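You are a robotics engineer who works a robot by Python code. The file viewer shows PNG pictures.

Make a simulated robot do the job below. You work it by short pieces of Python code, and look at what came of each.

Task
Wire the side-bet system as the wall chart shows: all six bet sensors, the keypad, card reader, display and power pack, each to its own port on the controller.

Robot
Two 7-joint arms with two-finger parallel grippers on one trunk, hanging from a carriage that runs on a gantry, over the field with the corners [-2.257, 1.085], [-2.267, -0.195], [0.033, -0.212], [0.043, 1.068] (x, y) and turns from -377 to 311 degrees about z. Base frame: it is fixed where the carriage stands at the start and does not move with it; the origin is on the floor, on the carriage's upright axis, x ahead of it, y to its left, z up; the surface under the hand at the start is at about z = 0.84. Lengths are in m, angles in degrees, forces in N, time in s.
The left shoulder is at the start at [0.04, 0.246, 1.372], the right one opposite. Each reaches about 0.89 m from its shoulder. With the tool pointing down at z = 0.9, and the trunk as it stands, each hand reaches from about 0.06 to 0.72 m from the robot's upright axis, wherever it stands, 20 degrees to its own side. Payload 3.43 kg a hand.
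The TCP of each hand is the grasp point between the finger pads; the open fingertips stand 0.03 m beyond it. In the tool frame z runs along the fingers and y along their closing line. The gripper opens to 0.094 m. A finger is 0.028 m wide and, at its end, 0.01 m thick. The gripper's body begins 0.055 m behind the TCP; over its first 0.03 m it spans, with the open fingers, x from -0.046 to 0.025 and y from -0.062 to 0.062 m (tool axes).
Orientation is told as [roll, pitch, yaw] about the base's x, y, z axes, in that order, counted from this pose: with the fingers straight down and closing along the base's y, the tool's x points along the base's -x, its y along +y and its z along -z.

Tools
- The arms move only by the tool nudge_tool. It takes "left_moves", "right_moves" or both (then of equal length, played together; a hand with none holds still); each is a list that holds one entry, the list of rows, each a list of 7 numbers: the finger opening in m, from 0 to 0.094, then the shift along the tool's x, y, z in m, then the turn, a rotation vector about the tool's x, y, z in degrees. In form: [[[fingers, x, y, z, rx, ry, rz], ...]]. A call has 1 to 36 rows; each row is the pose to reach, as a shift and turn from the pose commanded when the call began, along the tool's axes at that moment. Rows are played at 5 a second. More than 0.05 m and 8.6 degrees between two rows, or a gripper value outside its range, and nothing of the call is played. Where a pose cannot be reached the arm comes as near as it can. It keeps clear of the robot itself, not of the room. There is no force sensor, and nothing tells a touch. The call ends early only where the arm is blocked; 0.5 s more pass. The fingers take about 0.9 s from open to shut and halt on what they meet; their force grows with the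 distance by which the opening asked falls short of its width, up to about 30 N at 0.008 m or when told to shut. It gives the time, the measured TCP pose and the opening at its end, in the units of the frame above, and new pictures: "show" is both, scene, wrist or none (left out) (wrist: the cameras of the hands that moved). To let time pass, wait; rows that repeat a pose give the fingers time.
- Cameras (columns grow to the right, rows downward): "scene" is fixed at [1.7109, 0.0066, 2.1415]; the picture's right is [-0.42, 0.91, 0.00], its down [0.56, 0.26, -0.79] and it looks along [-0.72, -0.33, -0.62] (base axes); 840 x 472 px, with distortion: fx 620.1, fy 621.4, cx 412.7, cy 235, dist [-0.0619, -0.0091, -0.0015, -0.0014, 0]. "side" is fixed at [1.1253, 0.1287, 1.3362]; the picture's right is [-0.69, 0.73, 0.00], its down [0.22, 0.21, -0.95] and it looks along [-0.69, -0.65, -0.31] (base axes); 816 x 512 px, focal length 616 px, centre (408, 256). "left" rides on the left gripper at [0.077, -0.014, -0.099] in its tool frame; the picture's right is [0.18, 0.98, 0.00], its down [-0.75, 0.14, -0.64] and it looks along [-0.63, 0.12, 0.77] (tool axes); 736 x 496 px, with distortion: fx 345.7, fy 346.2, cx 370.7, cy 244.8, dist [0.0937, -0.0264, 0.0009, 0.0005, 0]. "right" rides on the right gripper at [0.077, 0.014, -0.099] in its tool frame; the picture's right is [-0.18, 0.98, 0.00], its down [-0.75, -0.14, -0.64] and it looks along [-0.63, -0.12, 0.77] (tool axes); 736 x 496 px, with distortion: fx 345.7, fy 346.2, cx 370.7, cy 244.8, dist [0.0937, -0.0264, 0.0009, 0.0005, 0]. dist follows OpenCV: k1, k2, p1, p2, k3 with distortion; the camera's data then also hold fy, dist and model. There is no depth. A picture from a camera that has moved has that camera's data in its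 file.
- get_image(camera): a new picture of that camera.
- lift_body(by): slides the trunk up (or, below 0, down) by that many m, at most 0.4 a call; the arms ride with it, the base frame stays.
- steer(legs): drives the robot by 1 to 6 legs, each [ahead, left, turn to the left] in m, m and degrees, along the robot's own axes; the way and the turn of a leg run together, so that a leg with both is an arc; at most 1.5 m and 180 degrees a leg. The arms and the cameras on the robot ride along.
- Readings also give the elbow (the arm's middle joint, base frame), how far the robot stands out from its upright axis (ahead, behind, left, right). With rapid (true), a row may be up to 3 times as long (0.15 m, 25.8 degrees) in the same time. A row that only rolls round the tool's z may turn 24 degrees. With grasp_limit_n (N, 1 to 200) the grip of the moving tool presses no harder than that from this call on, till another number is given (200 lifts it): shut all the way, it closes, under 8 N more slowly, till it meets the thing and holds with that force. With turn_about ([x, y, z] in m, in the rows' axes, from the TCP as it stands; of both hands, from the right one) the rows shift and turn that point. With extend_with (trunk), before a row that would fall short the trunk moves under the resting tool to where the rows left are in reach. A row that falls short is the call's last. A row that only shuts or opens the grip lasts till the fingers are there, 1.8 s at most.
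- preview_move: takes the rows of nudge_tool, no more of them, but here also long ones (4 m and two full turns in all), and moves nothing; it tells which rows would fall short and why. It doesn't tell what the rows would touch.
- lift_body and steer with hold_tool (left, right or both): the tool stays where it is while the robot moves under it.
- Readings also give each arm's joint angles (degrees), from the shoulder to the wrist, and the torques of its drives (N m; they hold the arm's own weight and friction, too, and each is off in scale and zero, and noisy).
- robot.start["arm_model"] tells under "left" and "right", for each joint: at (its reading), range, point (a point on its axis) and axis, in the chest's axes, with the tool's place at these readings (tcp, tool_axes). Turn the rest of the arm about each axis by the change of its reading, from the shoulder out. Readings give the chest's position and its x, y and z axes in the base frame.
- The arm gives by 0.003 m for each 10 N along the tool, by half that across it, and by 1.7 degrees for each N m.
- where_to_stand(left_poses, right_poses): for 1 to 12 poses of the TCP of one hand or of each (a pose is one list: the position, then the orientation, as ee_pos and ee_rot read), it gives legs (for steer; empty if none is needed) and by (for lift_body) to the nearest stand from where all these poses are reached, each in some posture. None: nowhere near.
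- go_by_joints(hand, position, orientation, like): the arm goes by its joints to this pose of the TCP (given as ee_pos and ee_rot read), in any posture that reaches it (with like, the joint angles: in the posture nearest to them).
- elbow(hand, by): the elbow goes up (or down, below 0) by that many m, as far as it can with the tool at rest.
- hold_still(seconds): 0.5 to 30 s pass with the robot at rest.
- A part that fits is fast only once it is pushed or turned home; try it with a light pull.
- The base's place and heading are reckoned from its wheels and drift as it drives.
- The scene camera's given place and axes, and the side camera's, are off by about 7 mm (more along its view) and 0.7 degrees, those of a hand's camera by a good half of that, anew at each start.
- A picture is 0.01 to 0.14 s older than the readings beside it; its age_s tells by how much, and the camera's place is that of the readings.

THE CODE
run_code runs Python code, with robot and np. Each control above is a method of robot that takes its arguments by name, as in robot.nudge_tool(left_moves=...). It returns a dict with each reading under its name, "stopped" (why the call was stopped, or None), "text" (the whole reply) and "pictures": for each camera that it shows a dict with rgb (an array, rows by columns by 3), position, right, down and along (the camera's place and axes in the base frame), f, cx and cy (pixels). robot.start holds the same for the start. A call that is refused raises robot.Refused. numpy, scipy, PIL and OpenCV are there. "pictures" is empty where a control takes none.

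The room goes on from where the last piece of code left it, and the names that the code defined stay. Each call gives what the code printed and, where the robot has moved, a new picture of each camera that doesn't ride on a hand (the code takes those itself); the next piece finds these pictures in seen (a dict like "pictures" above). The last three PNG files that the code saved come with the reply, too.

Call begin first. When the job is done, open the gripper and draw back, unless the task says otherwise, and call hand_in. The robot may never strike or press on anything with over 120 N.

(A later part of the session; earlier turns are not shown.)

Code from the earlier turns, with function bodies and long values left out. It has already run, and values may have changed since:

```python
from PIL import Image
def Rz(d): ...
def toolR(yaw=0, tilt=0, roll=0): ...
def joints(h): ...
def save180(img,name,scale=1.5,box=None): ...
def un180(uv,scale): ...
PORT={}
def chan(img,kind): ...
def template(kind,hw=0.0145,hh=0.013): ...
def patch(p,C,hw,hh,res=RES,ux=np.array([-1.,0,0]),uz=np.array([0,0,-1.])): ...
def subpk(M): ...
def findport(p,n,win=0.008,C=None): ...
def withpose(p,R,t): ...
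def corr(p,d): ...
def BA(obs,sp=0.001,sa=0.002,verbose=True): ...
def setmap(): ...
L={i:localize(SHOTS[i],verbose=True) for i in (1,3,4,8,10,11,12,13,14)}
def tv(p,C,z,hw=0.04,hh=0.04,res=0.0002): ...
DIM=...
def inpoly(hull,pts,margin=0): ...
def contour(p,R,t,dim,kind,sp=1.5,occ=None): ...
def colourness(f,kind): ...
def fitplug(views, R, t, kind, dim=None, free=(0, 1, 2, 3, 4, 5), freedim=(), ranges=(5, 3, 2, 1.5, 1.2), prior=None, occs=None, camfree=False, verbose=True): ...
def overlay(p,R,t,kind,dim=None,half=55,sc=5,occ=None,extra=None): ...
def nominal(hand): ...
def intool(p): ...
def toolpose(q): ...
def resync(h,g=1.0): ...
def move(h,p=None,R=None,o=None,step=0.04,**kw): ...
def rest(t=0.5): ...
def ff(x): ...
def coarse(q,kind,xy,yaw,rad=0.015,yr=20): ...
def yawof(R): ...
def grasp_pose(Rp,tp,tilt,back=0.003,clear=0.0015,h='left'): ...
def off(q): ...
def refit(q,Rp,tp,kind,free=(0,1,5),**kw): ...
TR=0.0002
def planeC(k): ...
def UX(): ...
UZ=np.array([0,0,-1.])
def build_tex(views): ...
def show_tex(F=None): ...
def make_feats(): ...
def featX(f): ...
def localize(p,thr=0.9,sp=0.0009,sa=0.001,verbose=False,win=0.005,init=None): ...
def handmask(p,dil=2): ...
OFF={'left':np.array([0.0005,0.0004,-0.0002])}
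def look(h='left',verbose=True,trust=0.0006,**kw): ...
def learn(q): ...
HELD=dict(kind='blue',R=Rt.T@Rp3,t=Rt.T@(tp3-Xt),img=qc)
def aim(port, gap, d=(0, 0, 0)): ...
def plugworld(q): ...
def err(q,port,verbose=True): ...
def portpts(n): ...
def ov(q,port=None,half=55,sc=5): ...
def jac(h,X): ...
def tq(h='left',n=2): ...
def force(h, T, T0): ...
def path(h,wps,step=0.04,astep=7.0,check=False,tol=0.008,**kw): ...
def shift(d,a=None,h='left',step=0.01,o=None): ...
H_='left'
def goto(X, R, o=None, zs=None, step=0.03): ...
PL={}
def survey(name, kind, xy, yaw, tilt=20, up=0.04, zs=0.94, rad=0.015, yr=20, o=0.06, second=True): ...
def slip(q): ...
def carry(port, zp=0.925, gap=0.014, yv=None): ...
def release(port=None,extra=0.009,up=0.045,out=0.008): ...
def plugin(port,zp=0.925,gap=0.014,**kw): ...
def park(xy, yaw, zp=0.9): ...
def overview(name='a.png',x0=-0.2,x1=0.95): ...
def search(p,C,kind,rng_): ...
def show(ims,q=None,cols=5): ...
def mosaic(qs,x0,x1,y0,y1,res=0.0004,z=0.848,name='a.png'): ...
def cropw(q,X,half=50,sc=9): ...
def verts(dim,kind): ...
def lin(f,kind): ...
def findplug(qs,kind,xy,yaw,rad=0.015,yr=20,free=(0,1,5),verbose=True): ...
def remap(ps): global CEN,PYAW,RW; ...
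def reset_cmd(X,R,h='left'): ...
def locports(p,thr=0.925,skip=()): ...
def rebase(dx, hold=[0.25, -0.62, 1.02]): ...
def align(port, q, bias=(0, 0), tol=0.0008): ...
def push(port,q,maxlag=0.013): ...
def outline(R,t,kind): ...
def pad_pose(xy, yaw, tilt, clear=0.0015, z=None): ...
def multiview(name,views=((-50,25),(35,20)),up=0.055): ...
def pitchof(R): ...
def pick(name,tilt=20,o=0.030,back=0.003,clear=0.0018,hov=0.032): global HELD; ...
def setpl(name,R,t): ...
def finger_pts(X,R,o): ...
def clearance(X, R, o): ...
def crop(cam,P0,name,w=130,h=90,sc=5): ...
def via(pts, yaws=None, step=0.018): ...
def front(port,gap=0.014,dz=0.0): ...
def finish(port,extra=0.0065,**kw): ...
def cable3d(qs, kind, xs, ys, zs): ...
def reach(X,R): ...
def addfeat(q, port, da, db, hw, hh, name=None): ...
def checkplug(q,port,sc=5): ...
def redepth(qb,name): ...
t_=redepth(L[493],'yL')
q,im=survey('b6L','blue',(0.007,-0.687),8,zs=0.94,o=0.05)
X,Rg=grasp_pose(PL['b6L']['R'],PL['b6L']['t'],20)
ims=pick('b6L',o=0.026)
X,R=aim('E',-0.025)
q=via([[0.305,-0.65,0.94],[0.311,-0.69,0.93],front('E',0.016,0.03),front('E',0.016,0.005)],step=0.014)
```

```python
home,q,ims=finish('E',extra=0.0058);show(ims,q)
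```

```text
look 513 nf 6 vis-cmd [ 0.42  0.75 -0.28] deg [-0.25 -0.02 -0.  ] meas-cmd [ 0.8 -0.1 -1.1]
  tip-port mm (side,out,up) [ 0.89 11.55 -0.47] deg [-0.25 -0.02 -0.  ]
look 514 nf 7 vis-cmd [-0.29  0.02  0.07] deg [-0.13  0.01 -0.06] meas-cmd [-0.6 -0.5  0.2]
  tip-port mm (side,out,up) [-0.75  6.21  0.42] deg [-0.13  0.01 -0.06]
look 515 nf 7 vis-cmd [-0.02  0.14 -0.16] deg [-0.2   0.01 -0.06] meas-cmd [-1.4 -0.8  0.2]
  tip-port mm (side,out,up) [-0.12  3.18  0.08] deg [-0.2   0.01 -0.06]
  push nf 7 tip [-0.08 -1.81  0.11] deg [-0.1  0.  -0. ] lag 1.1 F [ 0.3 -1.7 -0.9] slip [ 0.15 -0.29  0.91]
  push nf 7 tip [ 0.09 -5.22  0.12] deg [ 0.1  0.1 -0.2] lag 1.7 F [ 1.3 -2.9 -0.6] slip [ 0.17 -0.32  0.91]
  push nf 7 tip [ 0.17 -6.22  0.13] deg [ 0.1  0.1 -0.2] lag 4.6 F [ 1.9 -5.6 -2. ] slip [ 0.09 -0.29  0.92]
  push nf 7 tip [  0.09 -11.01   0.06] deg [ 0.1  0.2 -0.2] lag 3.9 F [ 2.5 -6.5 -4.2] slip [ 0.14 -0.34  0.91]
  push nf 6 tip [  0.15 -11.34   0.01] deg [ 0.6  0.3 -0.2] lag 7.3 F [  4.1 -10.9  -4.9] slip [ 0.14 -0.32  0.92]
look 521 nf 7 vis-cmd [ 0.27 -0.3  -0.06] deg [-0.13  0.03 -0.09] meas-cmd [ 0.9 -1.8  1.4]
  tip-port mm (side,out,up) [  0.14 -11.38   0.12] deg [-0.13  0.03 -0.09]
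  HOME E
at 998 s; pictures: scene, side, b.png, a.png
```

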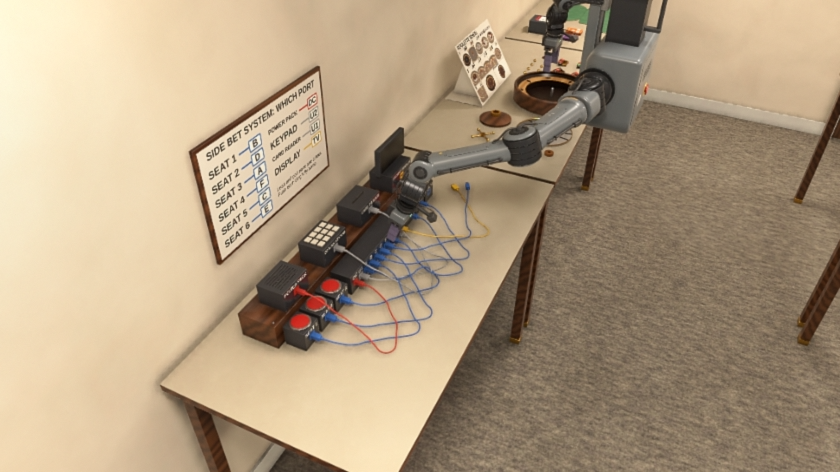

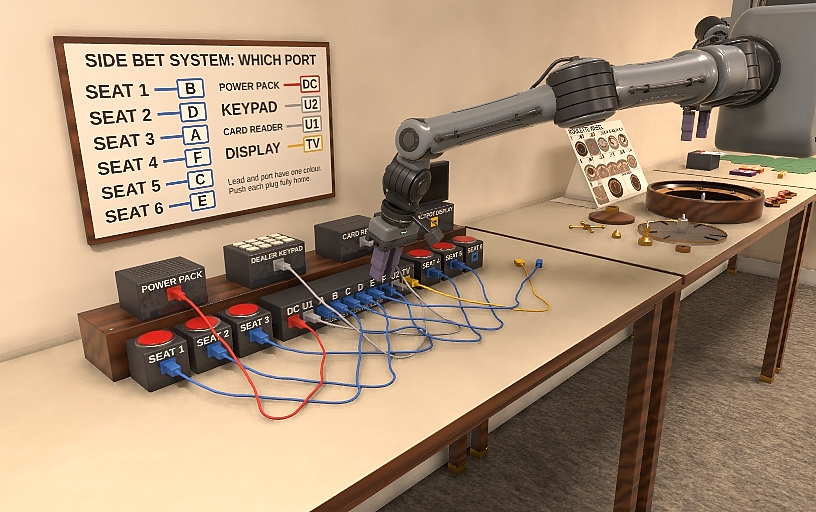

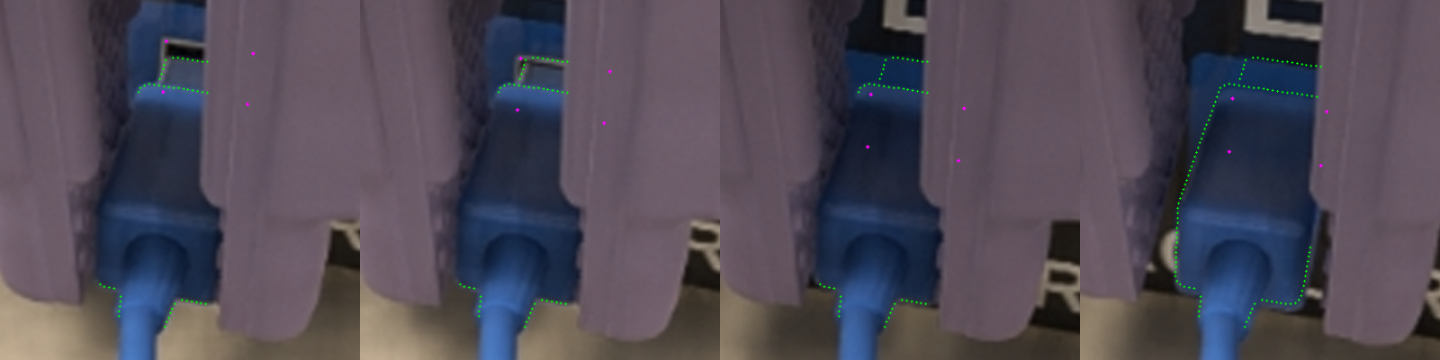

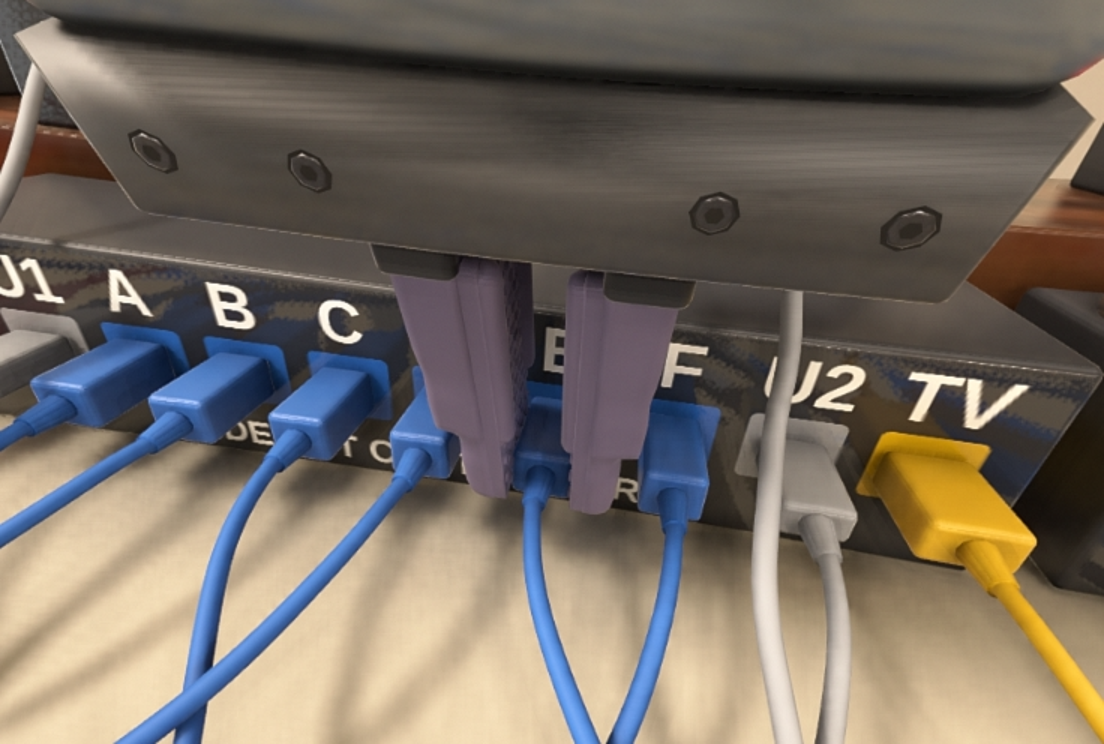

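```python
goto([0.31,-0.67,0.985],toolR(0,20),0.03)
goto([0.05,-0.66,0.98],toolR(-10,20),0.07)
goto([-0.13,-0.64,0.95],toolR(-35,18),0.07);q=look();learn(q);print(joints('left'))
mosaic([q],-0.25,0.05,-0.78,-0.50,res=0.0003,name='b.png');save180(q,'a.png',1.5)
```

```text
look 523 nf 9 vis-cmd [-1.25  0.15  1.2 ] deg [-0.14  0.08 -0.07] meas-cmd [-0.1  0.4 -0.4]
[ 71.   62.7 -88.2 122.  -64.1 -22.4 110. ]
at 1004 s; pictures: scene, side, b.png, a.png
```

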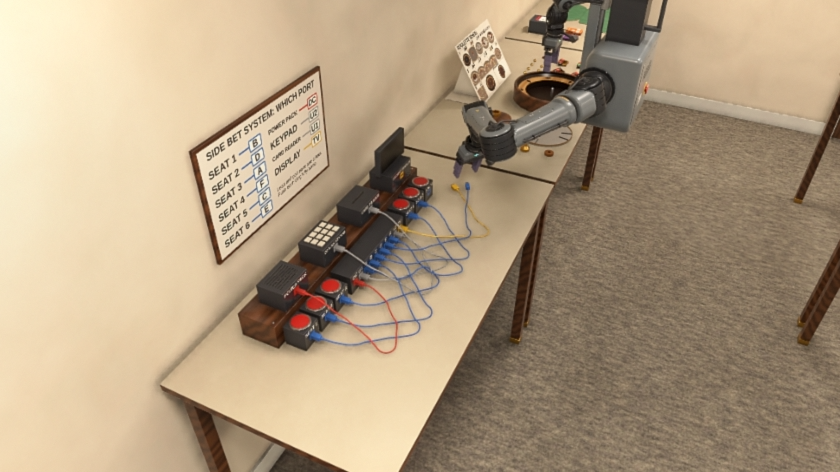

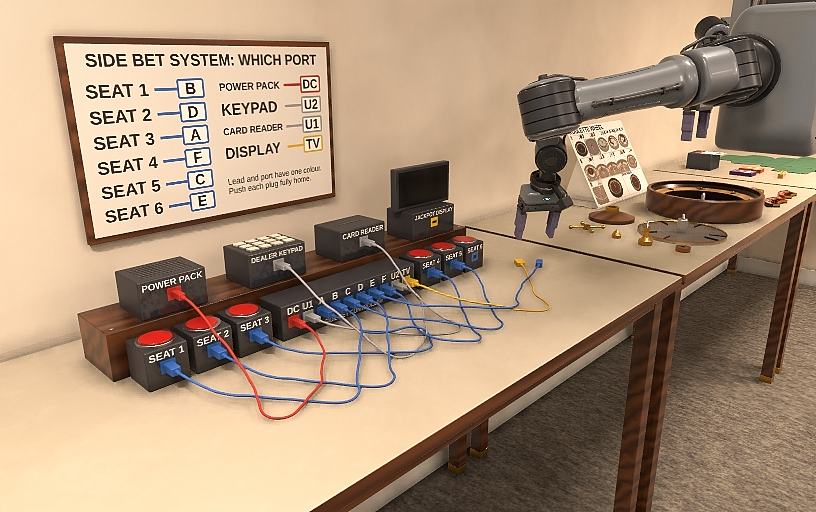

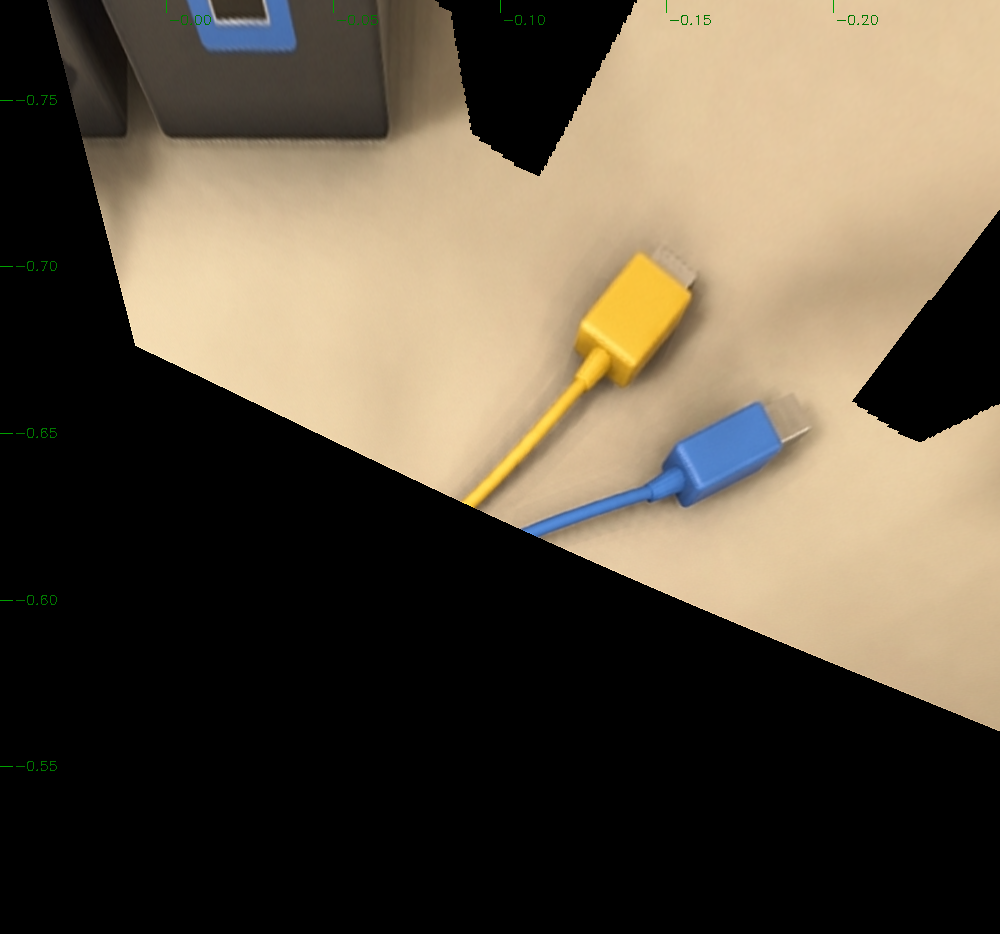

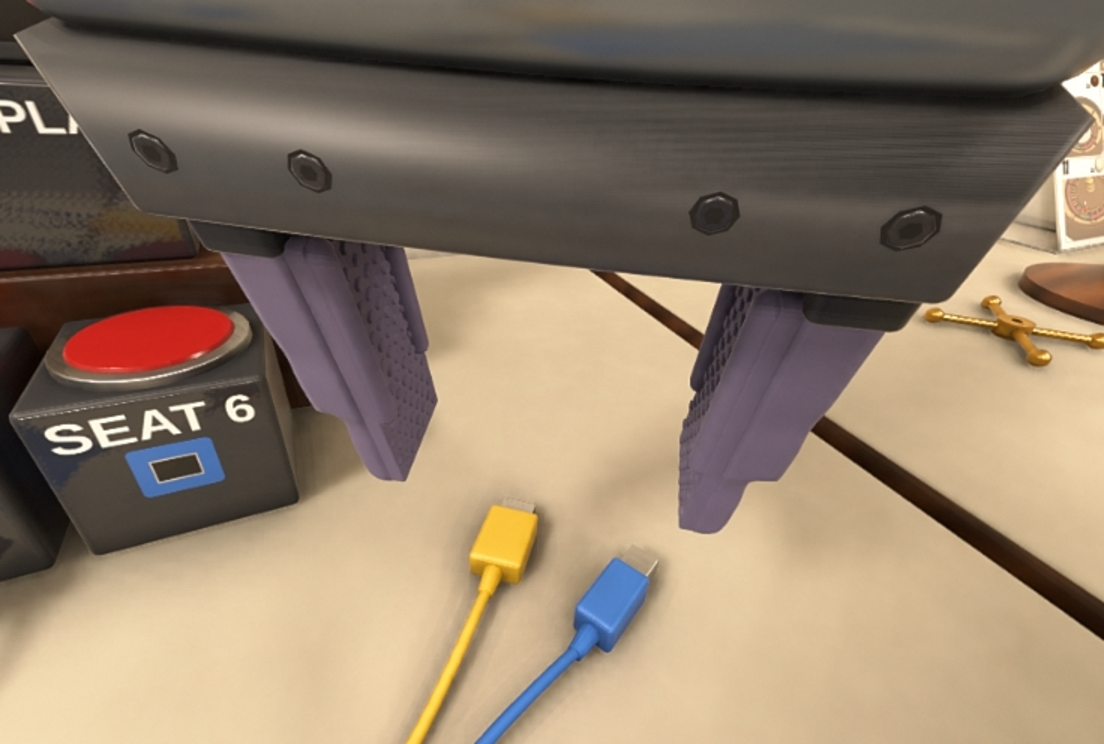

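```python
print(reach(*grasp_pose(Rz(-61),np.array([-0.179,-0.650,0.849]),20)))
q,im=survey('b6R','blue',(-0.167,-0.643),-61,zs=0.93,o=0.05);print(joints('left'))
ims=pick('b6R',o=0.026);print(joints('left'))
q=via([[-0.172,-0.648,0.885],[-0.10,-0.665,0.895],front('S6',0.04,0.012),front('S6',0.018,0.002)],[-61,-35,None,None],step=0.014)
print(joints('left'));err(q,'S6')
crop('side',[0.05,-0.58,0.87],'c.png',w=130,h=80,sc=5);show([im]+ims+[ov(q,'S6',sc=4)],q)
```

```text
0
look 524 nf 0 vis-cmd [-0.62 -0.14  0.6 ] deg [ 0.15 -0.14  0.01] meas-cmd [ 0.9 -0.7 -1.3]
blue t [-176.6002 -650.9932  849.3   ] pitch,roll,yaw [  0.    0.  -62.6] inl 0.64 n 160 
blue t [-174.8866 -649.7394  851.3693] pitch,roll,yaw [ -0.32  -0.73 -62.44] inl 0.86 n 163 
[ 67.3  59.7 -91.  115.1 -55.1 -16.   78.5]
look 525 nf 0 vis-cmd [-0.43 -0.02  0.88] deg [ 0.08 -0.05 -0.02] meas-cmd [ 0.9  0.4 -1.4]
blue t [-176.3111 -650.5926  849.3   ] pitch,roll,yaw [  0.     0.   -62.61] inl 0.75 n 157 
look 526 nf 0 vis-cmd [ 2.71 -1.92  0.08] deg [ 0.01 -0.17  0.12] meas-cmd [ 1.9 -1.   0. ]
blue t [-173.1391 -651.152   849.4287] pitch,roll,yaw [  0.     0.   -62.75] inl 0.70 n 156 
blue t [-172.5637 -652.6779  849.4307] pitch,roll,yaw [ -0.    -0.07 -62.49] inl 0.70 n 50 
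  open 0.0149 held t [-14.12  -0.92  30.09] before [-13.93  -0.92  30.02]
[ 63.3  58.3 -92.4 110.4 -50.3 -16.5  72.1]
look 528 nf 6 vis-cmd [-0.47 -0.55 -0.15] deg [ 0.04 -0.11 -0.01] meas-cmd [-0.1  0.4 -0.4]
  slip [ 0.57 -0.36  0.81]
[ 62.9  66.1 -86.1 108.8 -56.7 -29.4 125.7]
  tip-port mm (side,out,up) [ 0.82 17.32  0.63] deg [ 0.04 -0.11 -0.01]
at 1014 s; pictures: scene, side, c.png, b.png, a.png
```

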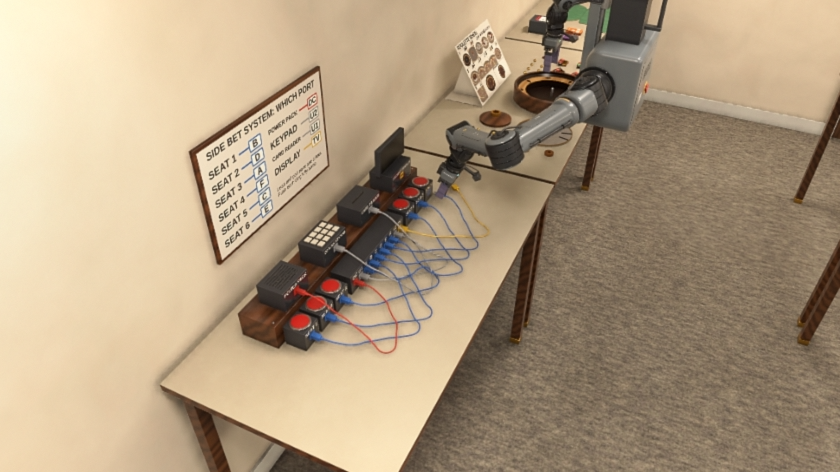

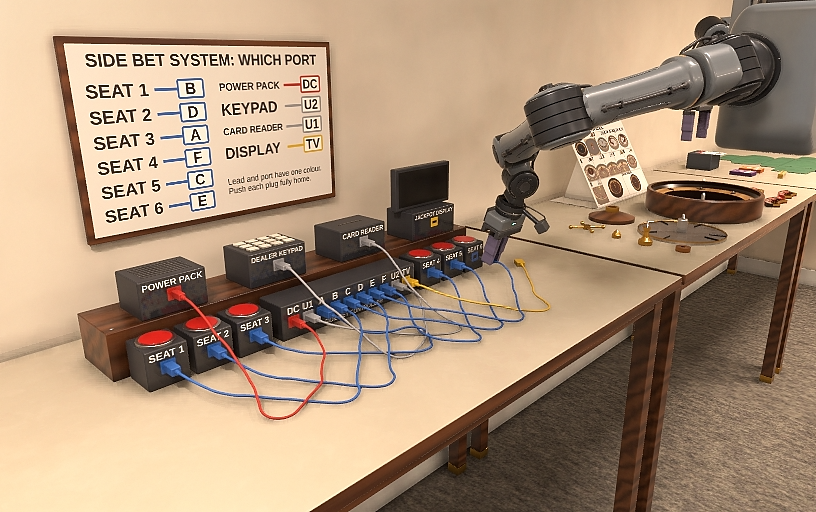

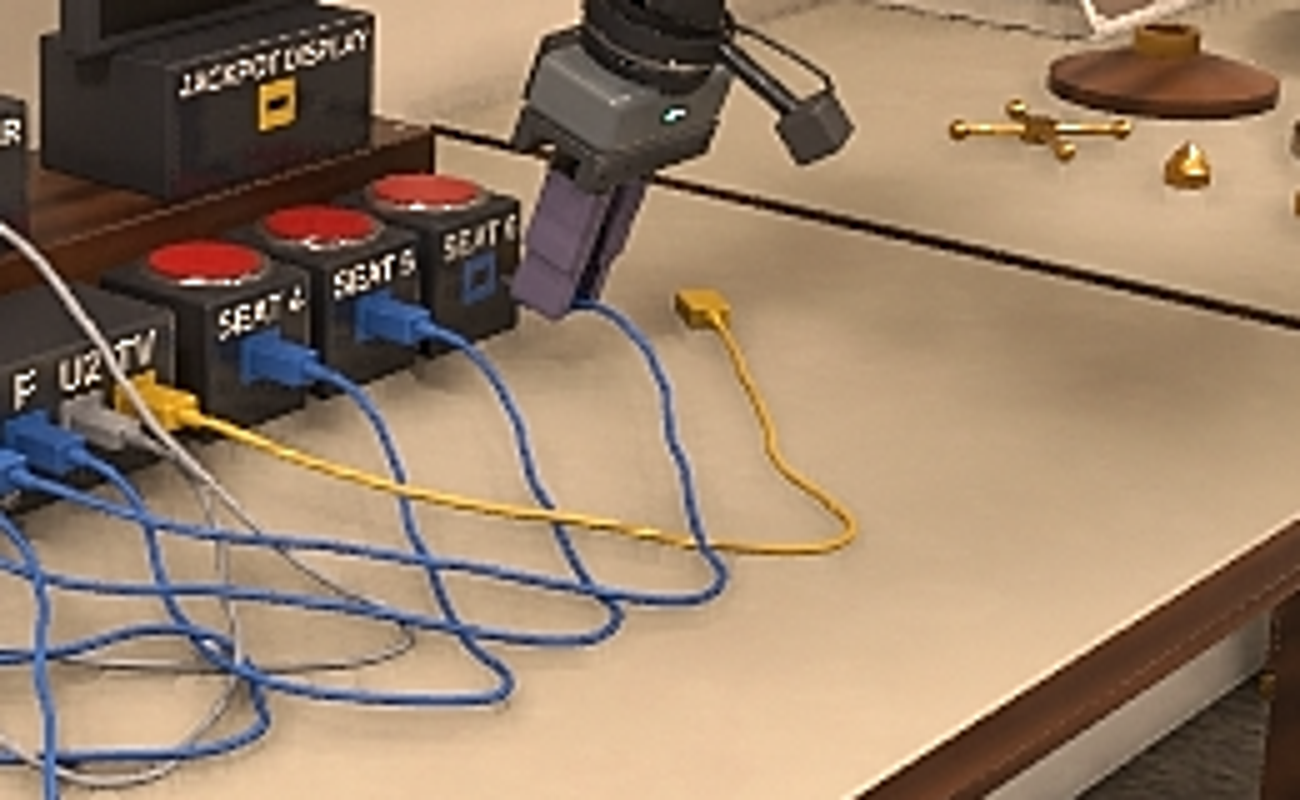

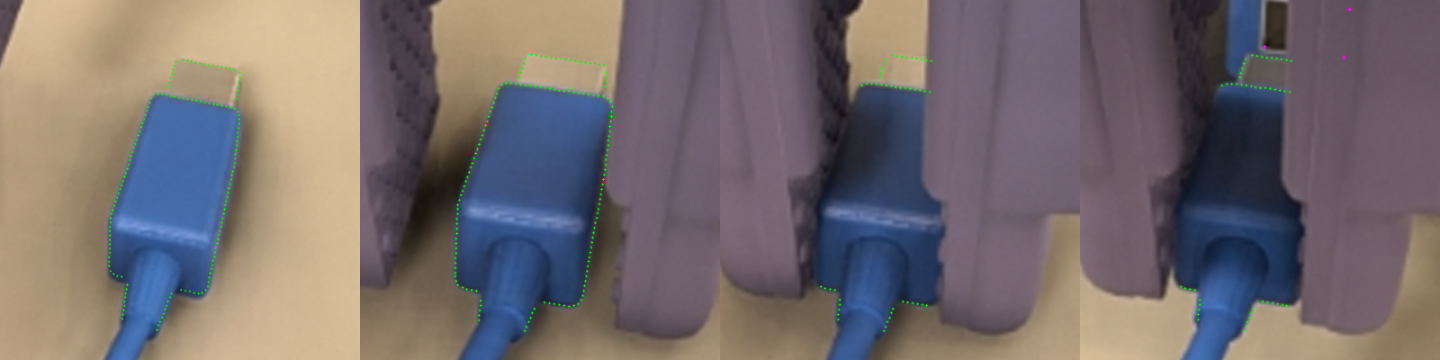

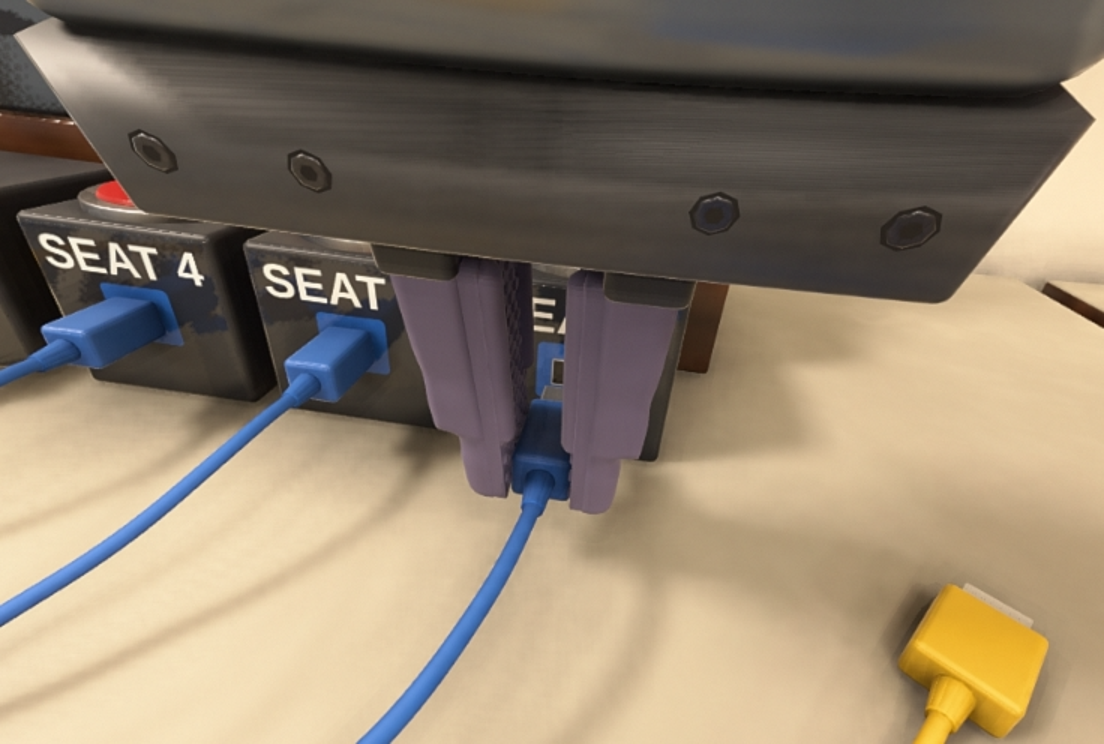

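```python
home,q,ims=finish('S6',extra=0.009);show(ims,q)
```

```text
look 529 nf 7 vis-cmd [ 0.   -0.44 -1.67] deg [ 0.16 -0.13  0.11] meas-cmd [ 0.1  0.8 -0.8]
  tip-port mm (side,out,up) [ 0.6  13.17 -1.62] deg [ 0.17 -0.13  0.11]
look 530 nf 6 vis-cmd [-0.14 -0.26 -0.71] deg [ 0.01 -0.13 -0.01] meas-cmd [-0.   0.7 -0.5]
  tip-port mm (side,out,up) [-0.1   7.19  0.95] deg [ 0.01 -0.13 -0.01]
look 531 nf 6 vis-cmd [ 0.03  0.12 -1.24] deg [ 0.08 -0.1   0.01] meas-cmd [-0.1 -0.4 -1.3]
  tip-port mm (side,out,up) [ 0.15  4.01 -0.1 ] deg [ 0.08 -0.1   0.01]
  push nf 6 tip [ 0.11 -2.27 -0.39] deg [ 0.3 -0.1  0. ] lag 0.6 F [ 0.1 -1.5  0.3] slip [ 0.54 -0.37  0.8 ]
  push nf 7 tip [-0.09 -5.32 -0.3 ] deg [ 0.5 -0.2 -0. ] lag 1.5 F [-0.  -2.4  2.2] slip [ 0.45 -0.42  0.79]
  push nf 7 tip [ 0.02 -6.78 -0.32] deg [ 0.6 -0.1 -0.2] lag 4.0 F [ 1.4 -5.8  0. ] slip [ 0.36 -0.4   0.79]
  push nf 6 tip [  0.47 -11.12  -0.5 ] deg [ 0.7 -0.2 -0.1] lag 3.6 F [ 1.6 -6.2  1.6] slip [ 0.39 -0.4   0.8 ]
  push nf 6 tip [  0.25 -11.56  -0.43] deg [ 1.  -0.1 -0.3] lag 7.1 F [  2.5 -10.    0. ] slip [ 0.47 -0.41  0.79]
look 537 nf 6 vis-cmd [ 0.31 -0.58 -1.55] deg [ 0.25 -0.13  0.01] meas-cmd [ 1.3 -0.1 -1.5]
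  tip-port mm (side,out,up) [  0.44 -11.87  -0.51] deg [ 0.25 -0.13  0.01]
  HOME S6
at 1027 s; pictures: scene, side, b.png, a.png
```

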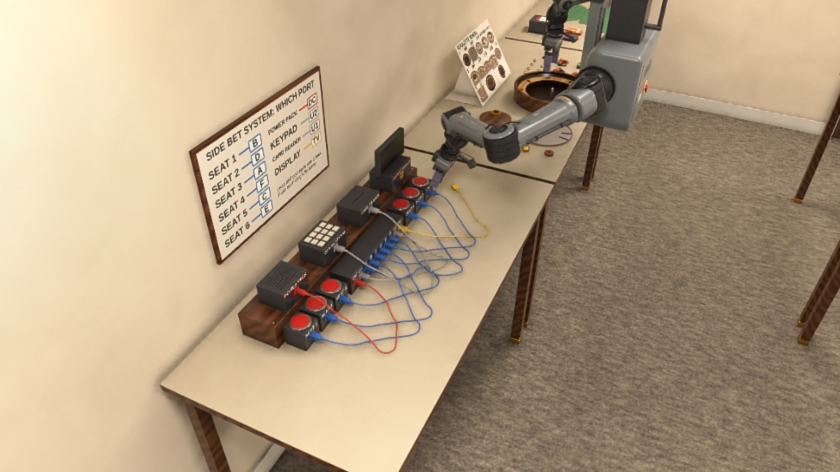

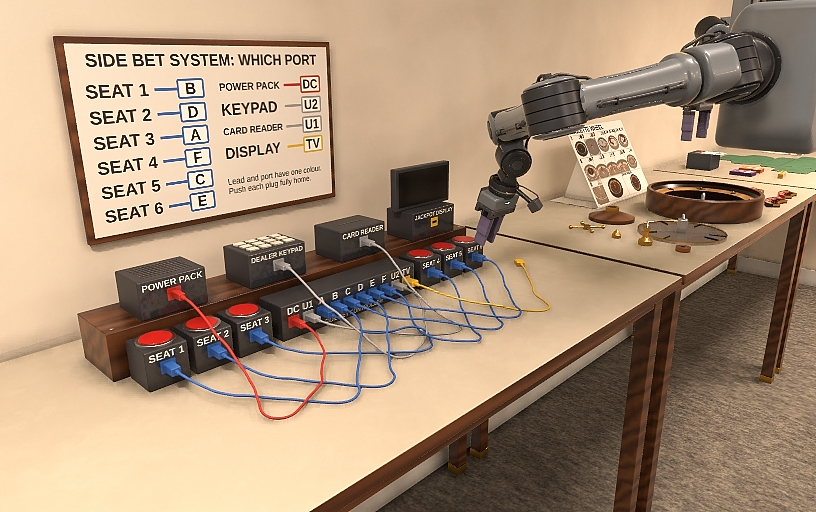

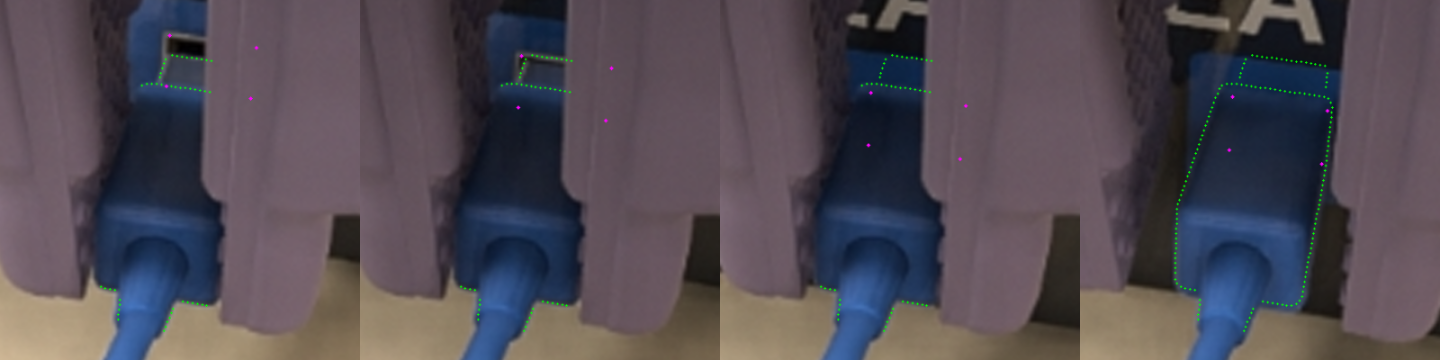

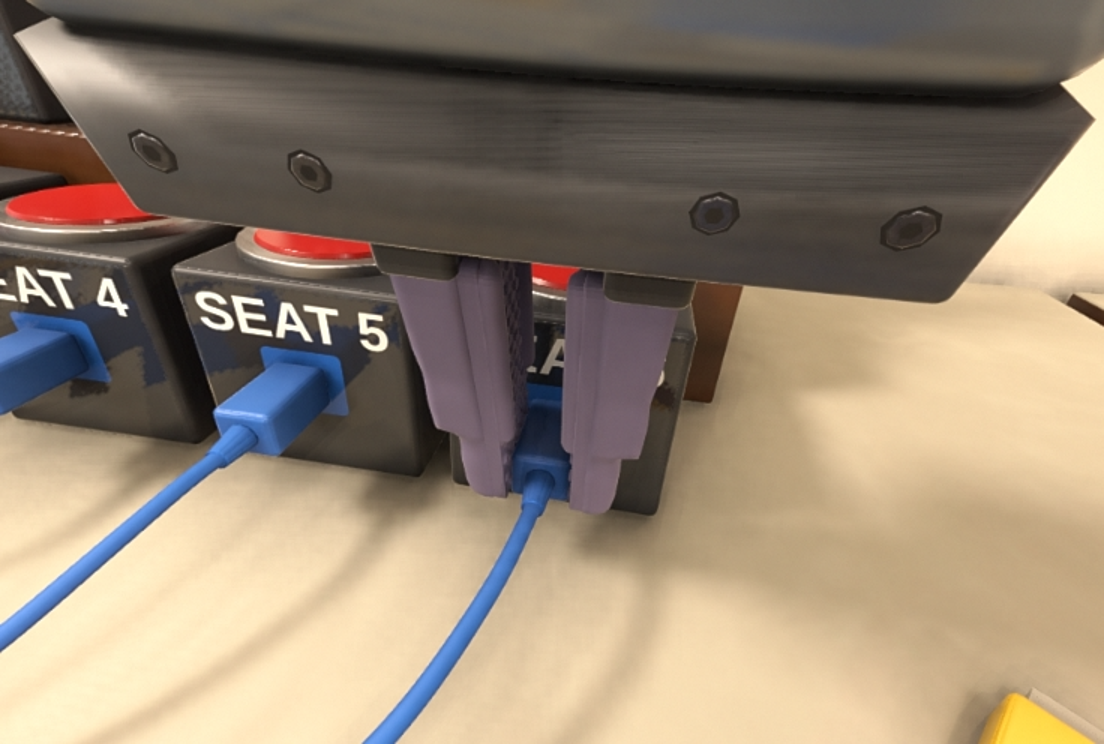

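```python
goto([-0.02,-0.69,0.99],toolR(0,22),0.094,zs=0.99)
goto([0.03,-0.72,0.995],toolR(0,28),0.094);qa=look();learn(qa)
im=patch(qa,PORT['DP'],0.075,0.035,TR,UX(),UZ)
Image.fromarray(im).resize((im.shape[1]*2,im.shape[0]*2),Image.BICUBIC).save('b.png');save180(qa,'a.png',1.3)
```

```text
look 539 nf 32 vis-cmd [ 0.17 -2.47 -1.21] deg [-0.05 -0.23 -0.01] meas-cmd [ 0.  -1.6 -1.3]
at 1031 s; pictures: scene, side, b.png, a.png
```

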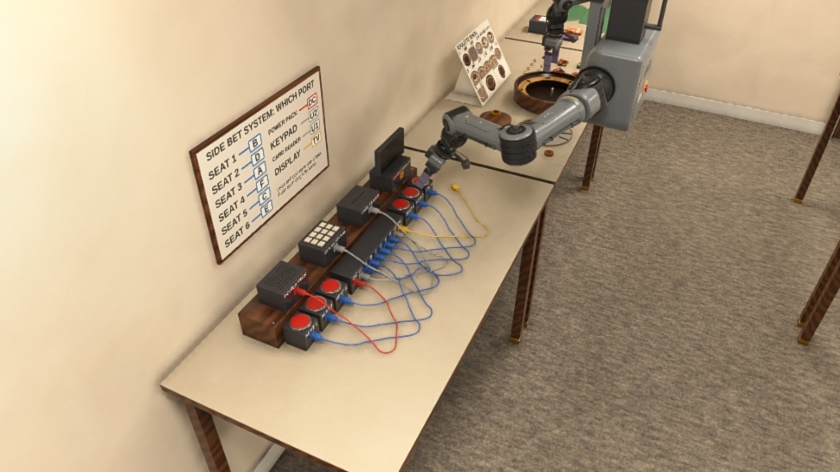

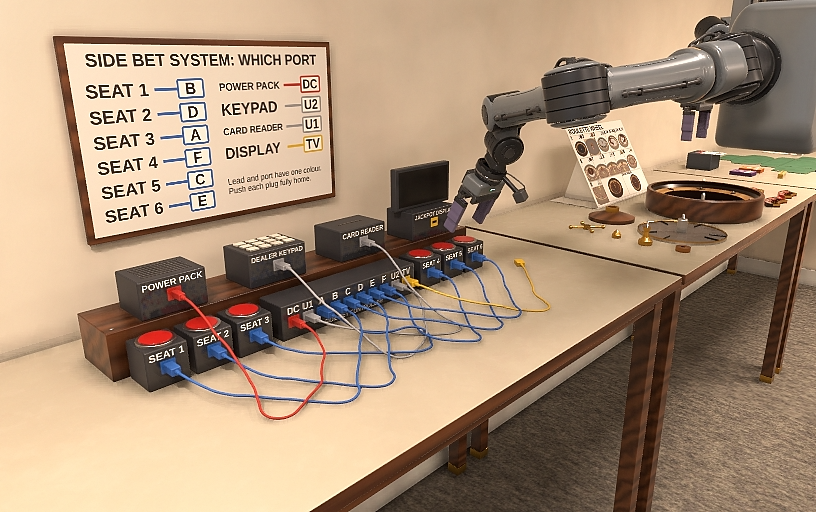

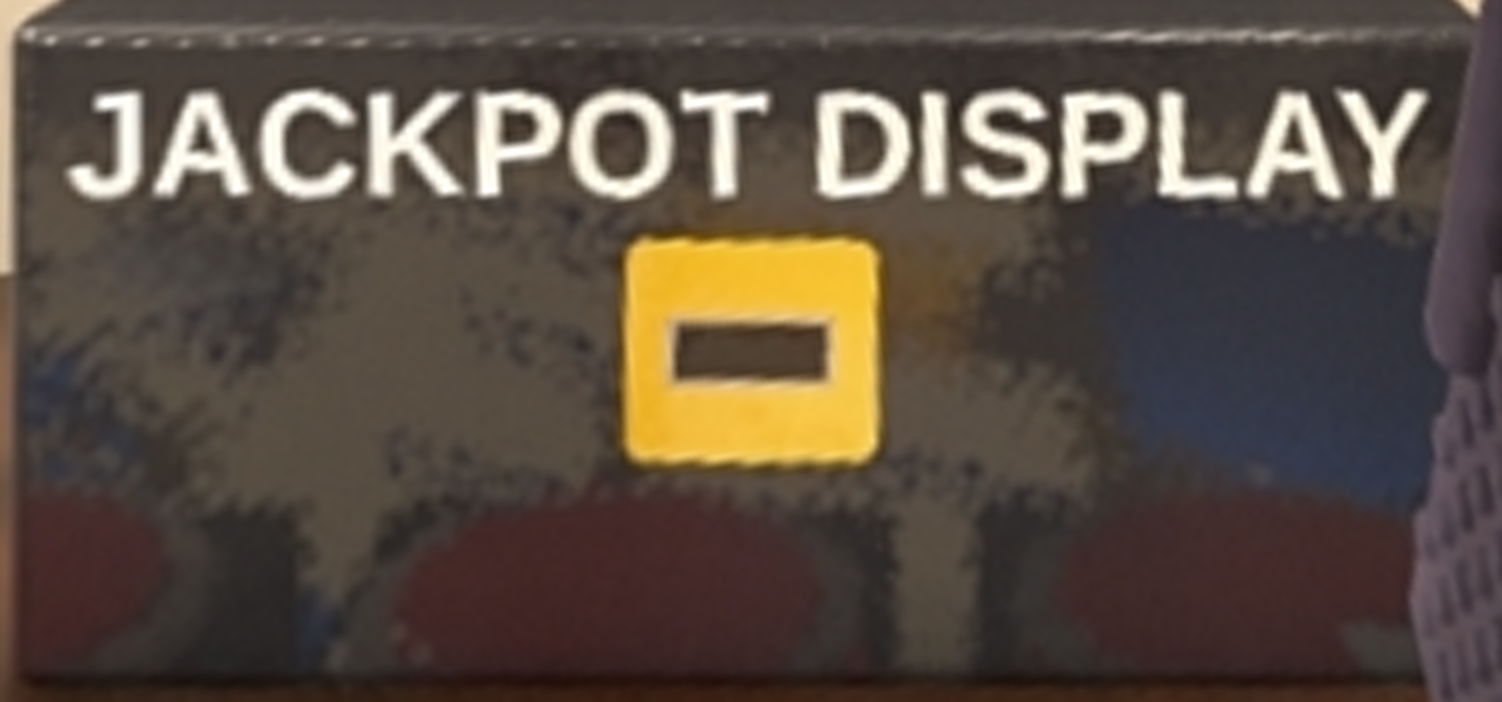

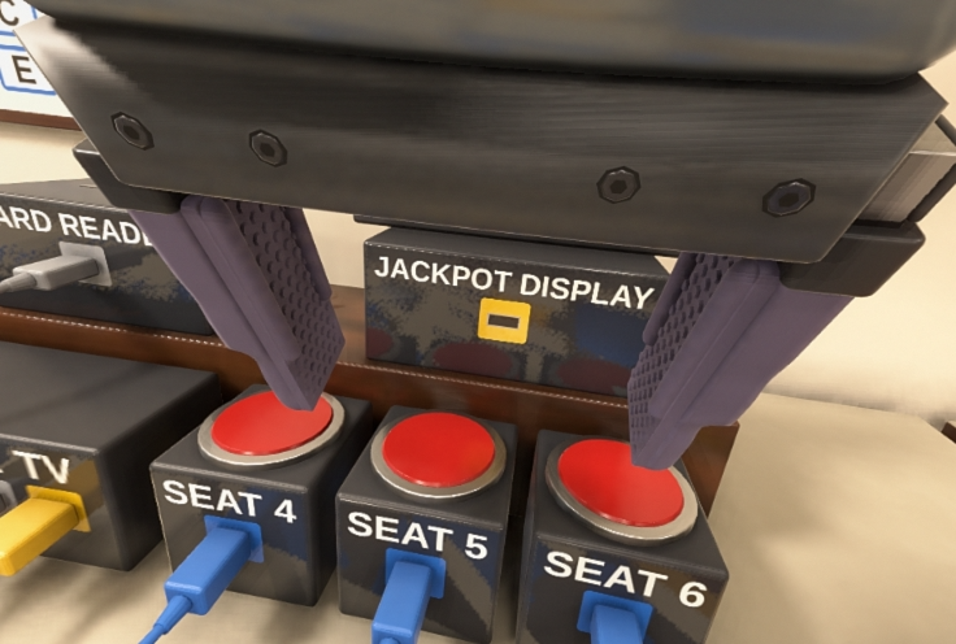

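```python
for da in(-0.064,-0.055,0.038,0.047,0.055,0.062): addfeat(qa,'DP',da,-0.0205,26,32)
goto([-0.12,-0.67,0.98],toolR(-30,20),0.05,zs=0.995)
q,im=survey('yR','yellow',(-0.140,-0.683),-36,zs=0.93,o=0.05)
ims=pick('yR',tilt=20,o=0.031,back=0.003,clear=0.0016);print(joints('left'))
X,R=aim('DP',-0.025);print(reach(X-OFF[H_],R))
q=via([[-0.142,-0.688,0.89],[-0.09,-0.685,0.945],[0.02,-0.70,0.968],front('DP',0.06,0.003),front('DP',0.03)],[-36,-20,None,None,None],step=0.014)
print(joints('left'));err(q,'DP')
crop('side',[0.05,-0.66,0.93],'c.png',w=130,h=90,sc=5);show([im]+ims+[ov(q,'DP',sc=4)],q)
```

```text
look 540 nf 2 vis-cmd [-1.26 -1.54 -0.87] deg [ 0.08  0.07 -0.11] meas-cmd [ 0.9 -0.7  0.2]
yellow t [-147.2018 -693.883   848.4753] pitch,roll,yaw [  0.     0.   -39.28] inl 0.93 n 163 
yellow t [-147.1149 -693.7149  848.6818] pitch,roll,yaw [  0.05   0.04 -39.27] inl 0.91 n 164 
look 541 nf 0 vis-cmd [-2.21 -1.18 -0.56] deg [ 0.1  -0.02  0.2 ] meas-cmd [ 0.9 -0.4 -0.1]
yellow t [-147.2697 -693.6405  848.4753] pitch,roll,yaw [  0.     0.   -39.49] inl 0.93 n 162 
look 542 nf 0 vis-cmd [ 0.3  -2.01 -0.93] deg [ 0.09 -0.   -0.1 ] meas-cmd [ 0.8 -1.2 -1. ]
yellow t [-146.1832 -694.458   848.2123] pitch,roll,yaw [  0.     0.   -39.37] inl 0.37 n 158 
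yellow t [-147.2711 -692.9839  848.214 ] pitch,roll,yaw [ -0.     0.05 -39.59] inl 0.87 n 75 
  open 0.0202 held t [-13.    -0.92  32.29] before [-13.42  -0.92  32.44]
[ 62.1  58.1 -90.1 107.8 -49.6 -22.7  91.4]
0
look 544 nf 17 vis-cmd [ 0.13 -0.28 -1.36] deg [ 0.    0.17 -0.01] meas-cmd [-0.1 -0.5 -1. ]
  slip [ 0.14 -0.05  0.89]
[ 72.4  66.7 -80.2  98.  -67.  -17.9 118.8]
  tip-port mm (side,out,up) [-0.14 32.2  -0.14] deg [ 0.    0.17 -0.01]
at 1045 s; pictures: scene, side, c.png, b.png, a.png
```

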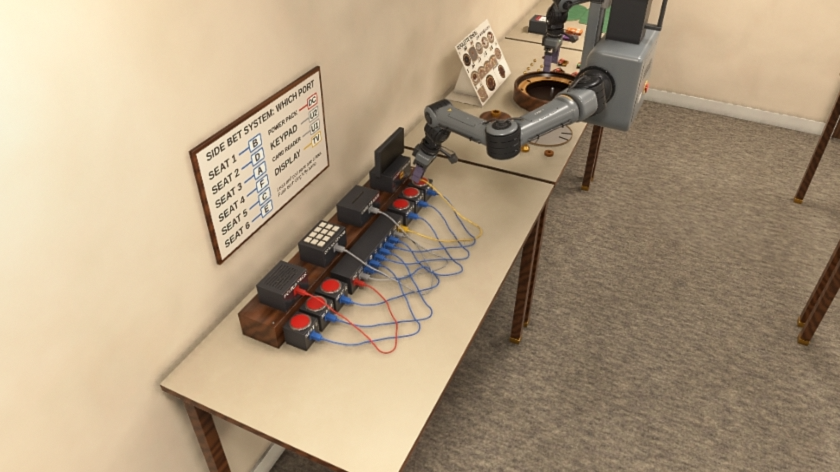

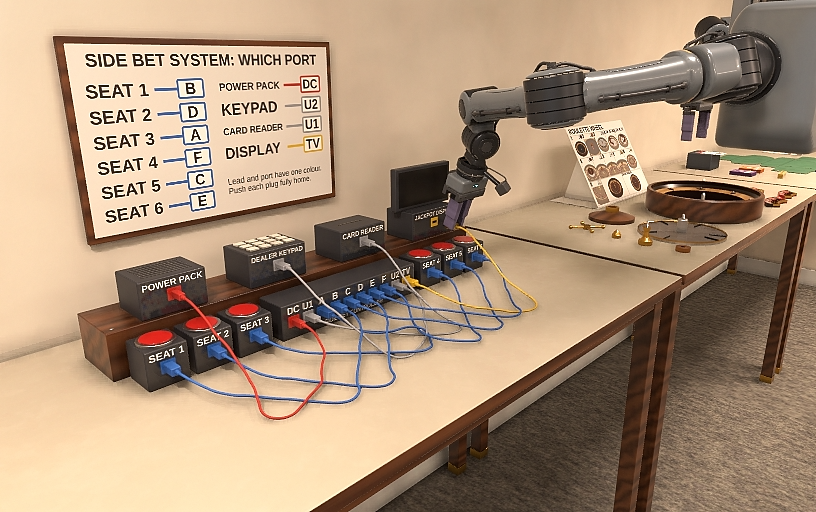

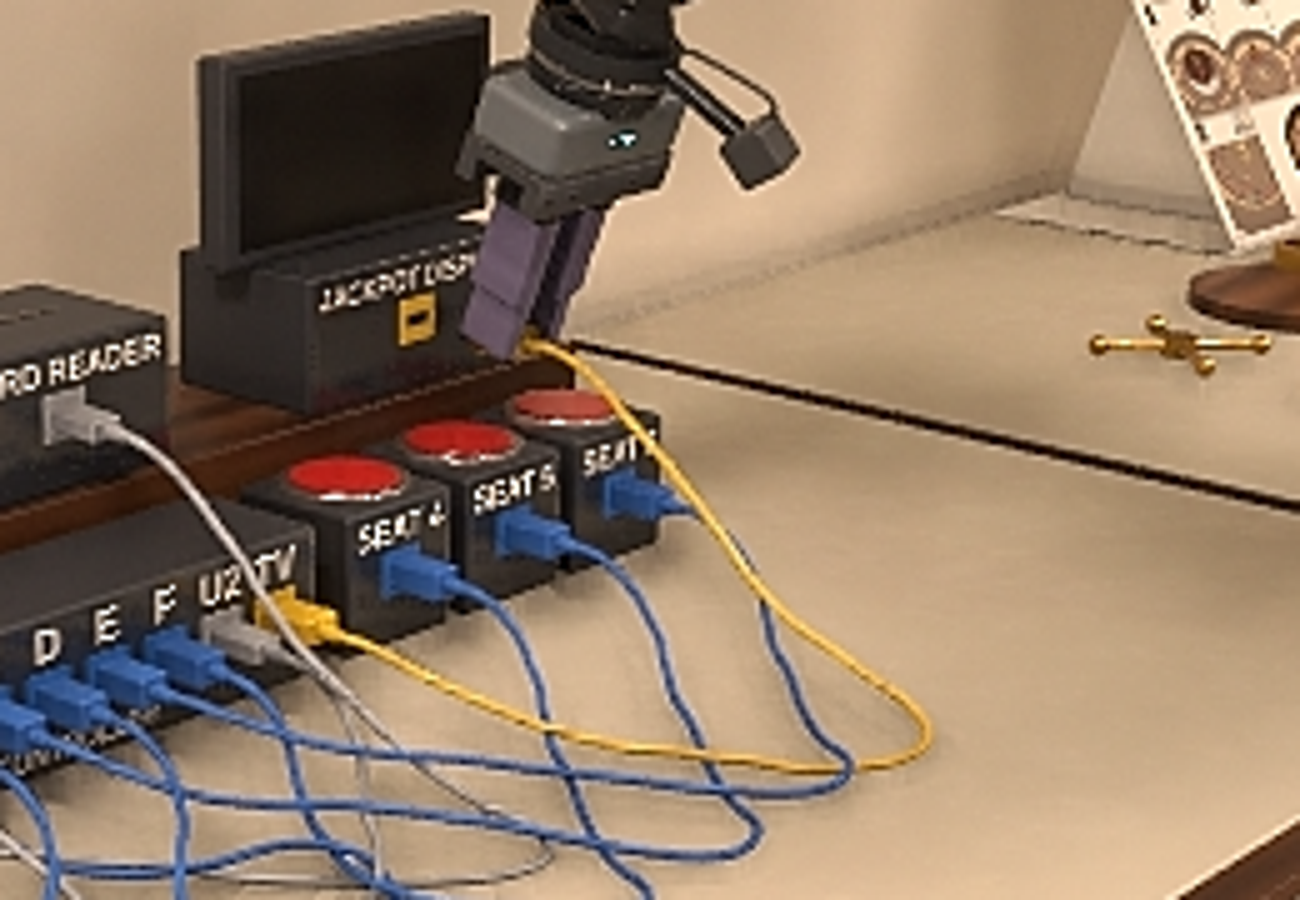

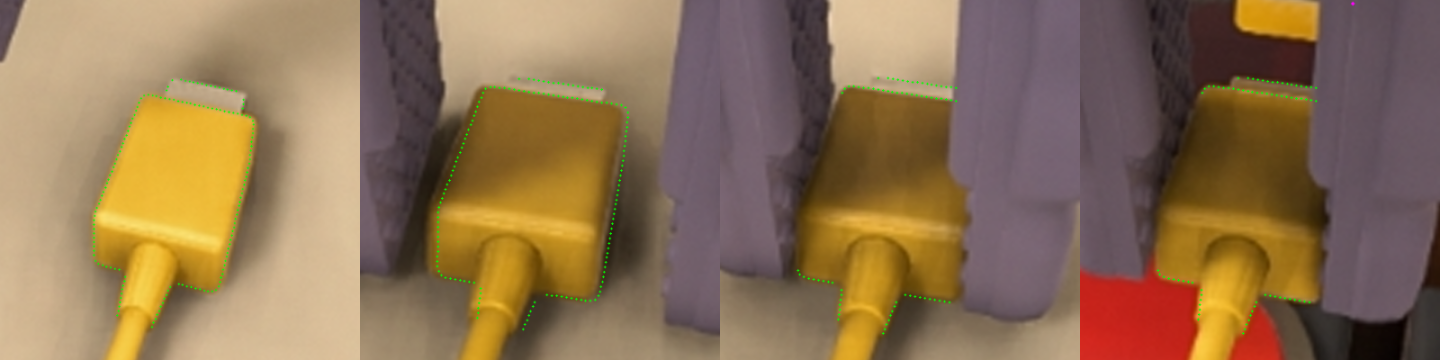

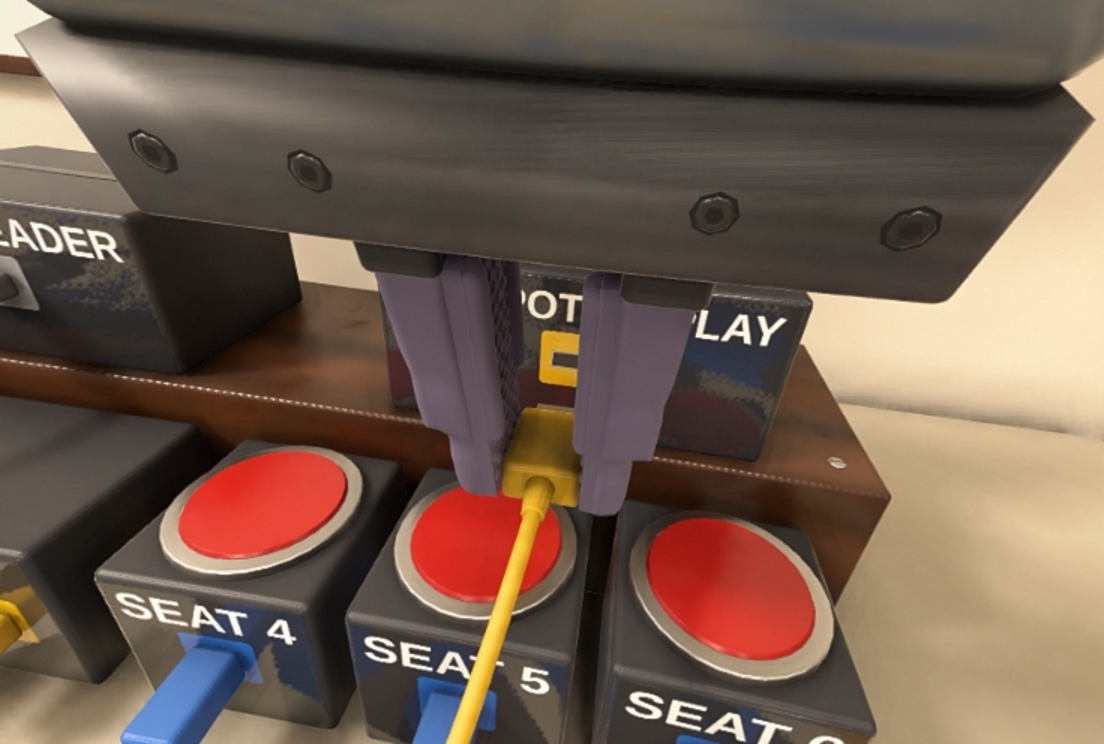

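```python
qb=L[542];P_=PL['yR'];best=None
for d in(-0.002,-0.001,0,0.001,0.002,0.003):
    R1,t1,_,info=fitplug([qb],P_['R'],P_['t']+P_['R']@np.array([d,0,0]),'yellow',free=(0,1,2,5),ranges=(3,2,1.5,1.2),occs=[handmask(qb)],verbose=False)
    Xb,Rb=toolpose(qb);th=Rb.T@(t1-Xb);print(d,info['inl'],t1*1000,th*1000)
    if best is None or info['inl']>best[0]: best=(info['inl'],th,R1,t1)
show([overlay(qb,best[2],best[3],'yellow',occ=handmask(qb),sc=4)])
```

```text
-0.002 0.2974683544303797 [-147.4399 -693.4632  848.186 ] [-13.441   -0.7103  32.4808]
-0.001 0.34177215189873417 [-146.6419 -694.0353  848.232 ] [-13.3934   0.2692  32.4136]
0 0.36075949367088606 [-146.0164 -694.5046  848.2662] [-13.3705   1.0502  32.3682]
0.001 0.689873417721519 [-145.601  -695.3087  847.9851] [-13.6087   1.8831  32.7528]
0.002 0.6962025316455697 [-145.5887 -695.2893  848.0019] [-13.5929   1.8801  32.7292]
0.003 0.6962025316455697 [-145.5873 -695.2842  848.0059] [-13.5898   1.878   32.7239]
at 1045 s; pictures: b.png
```

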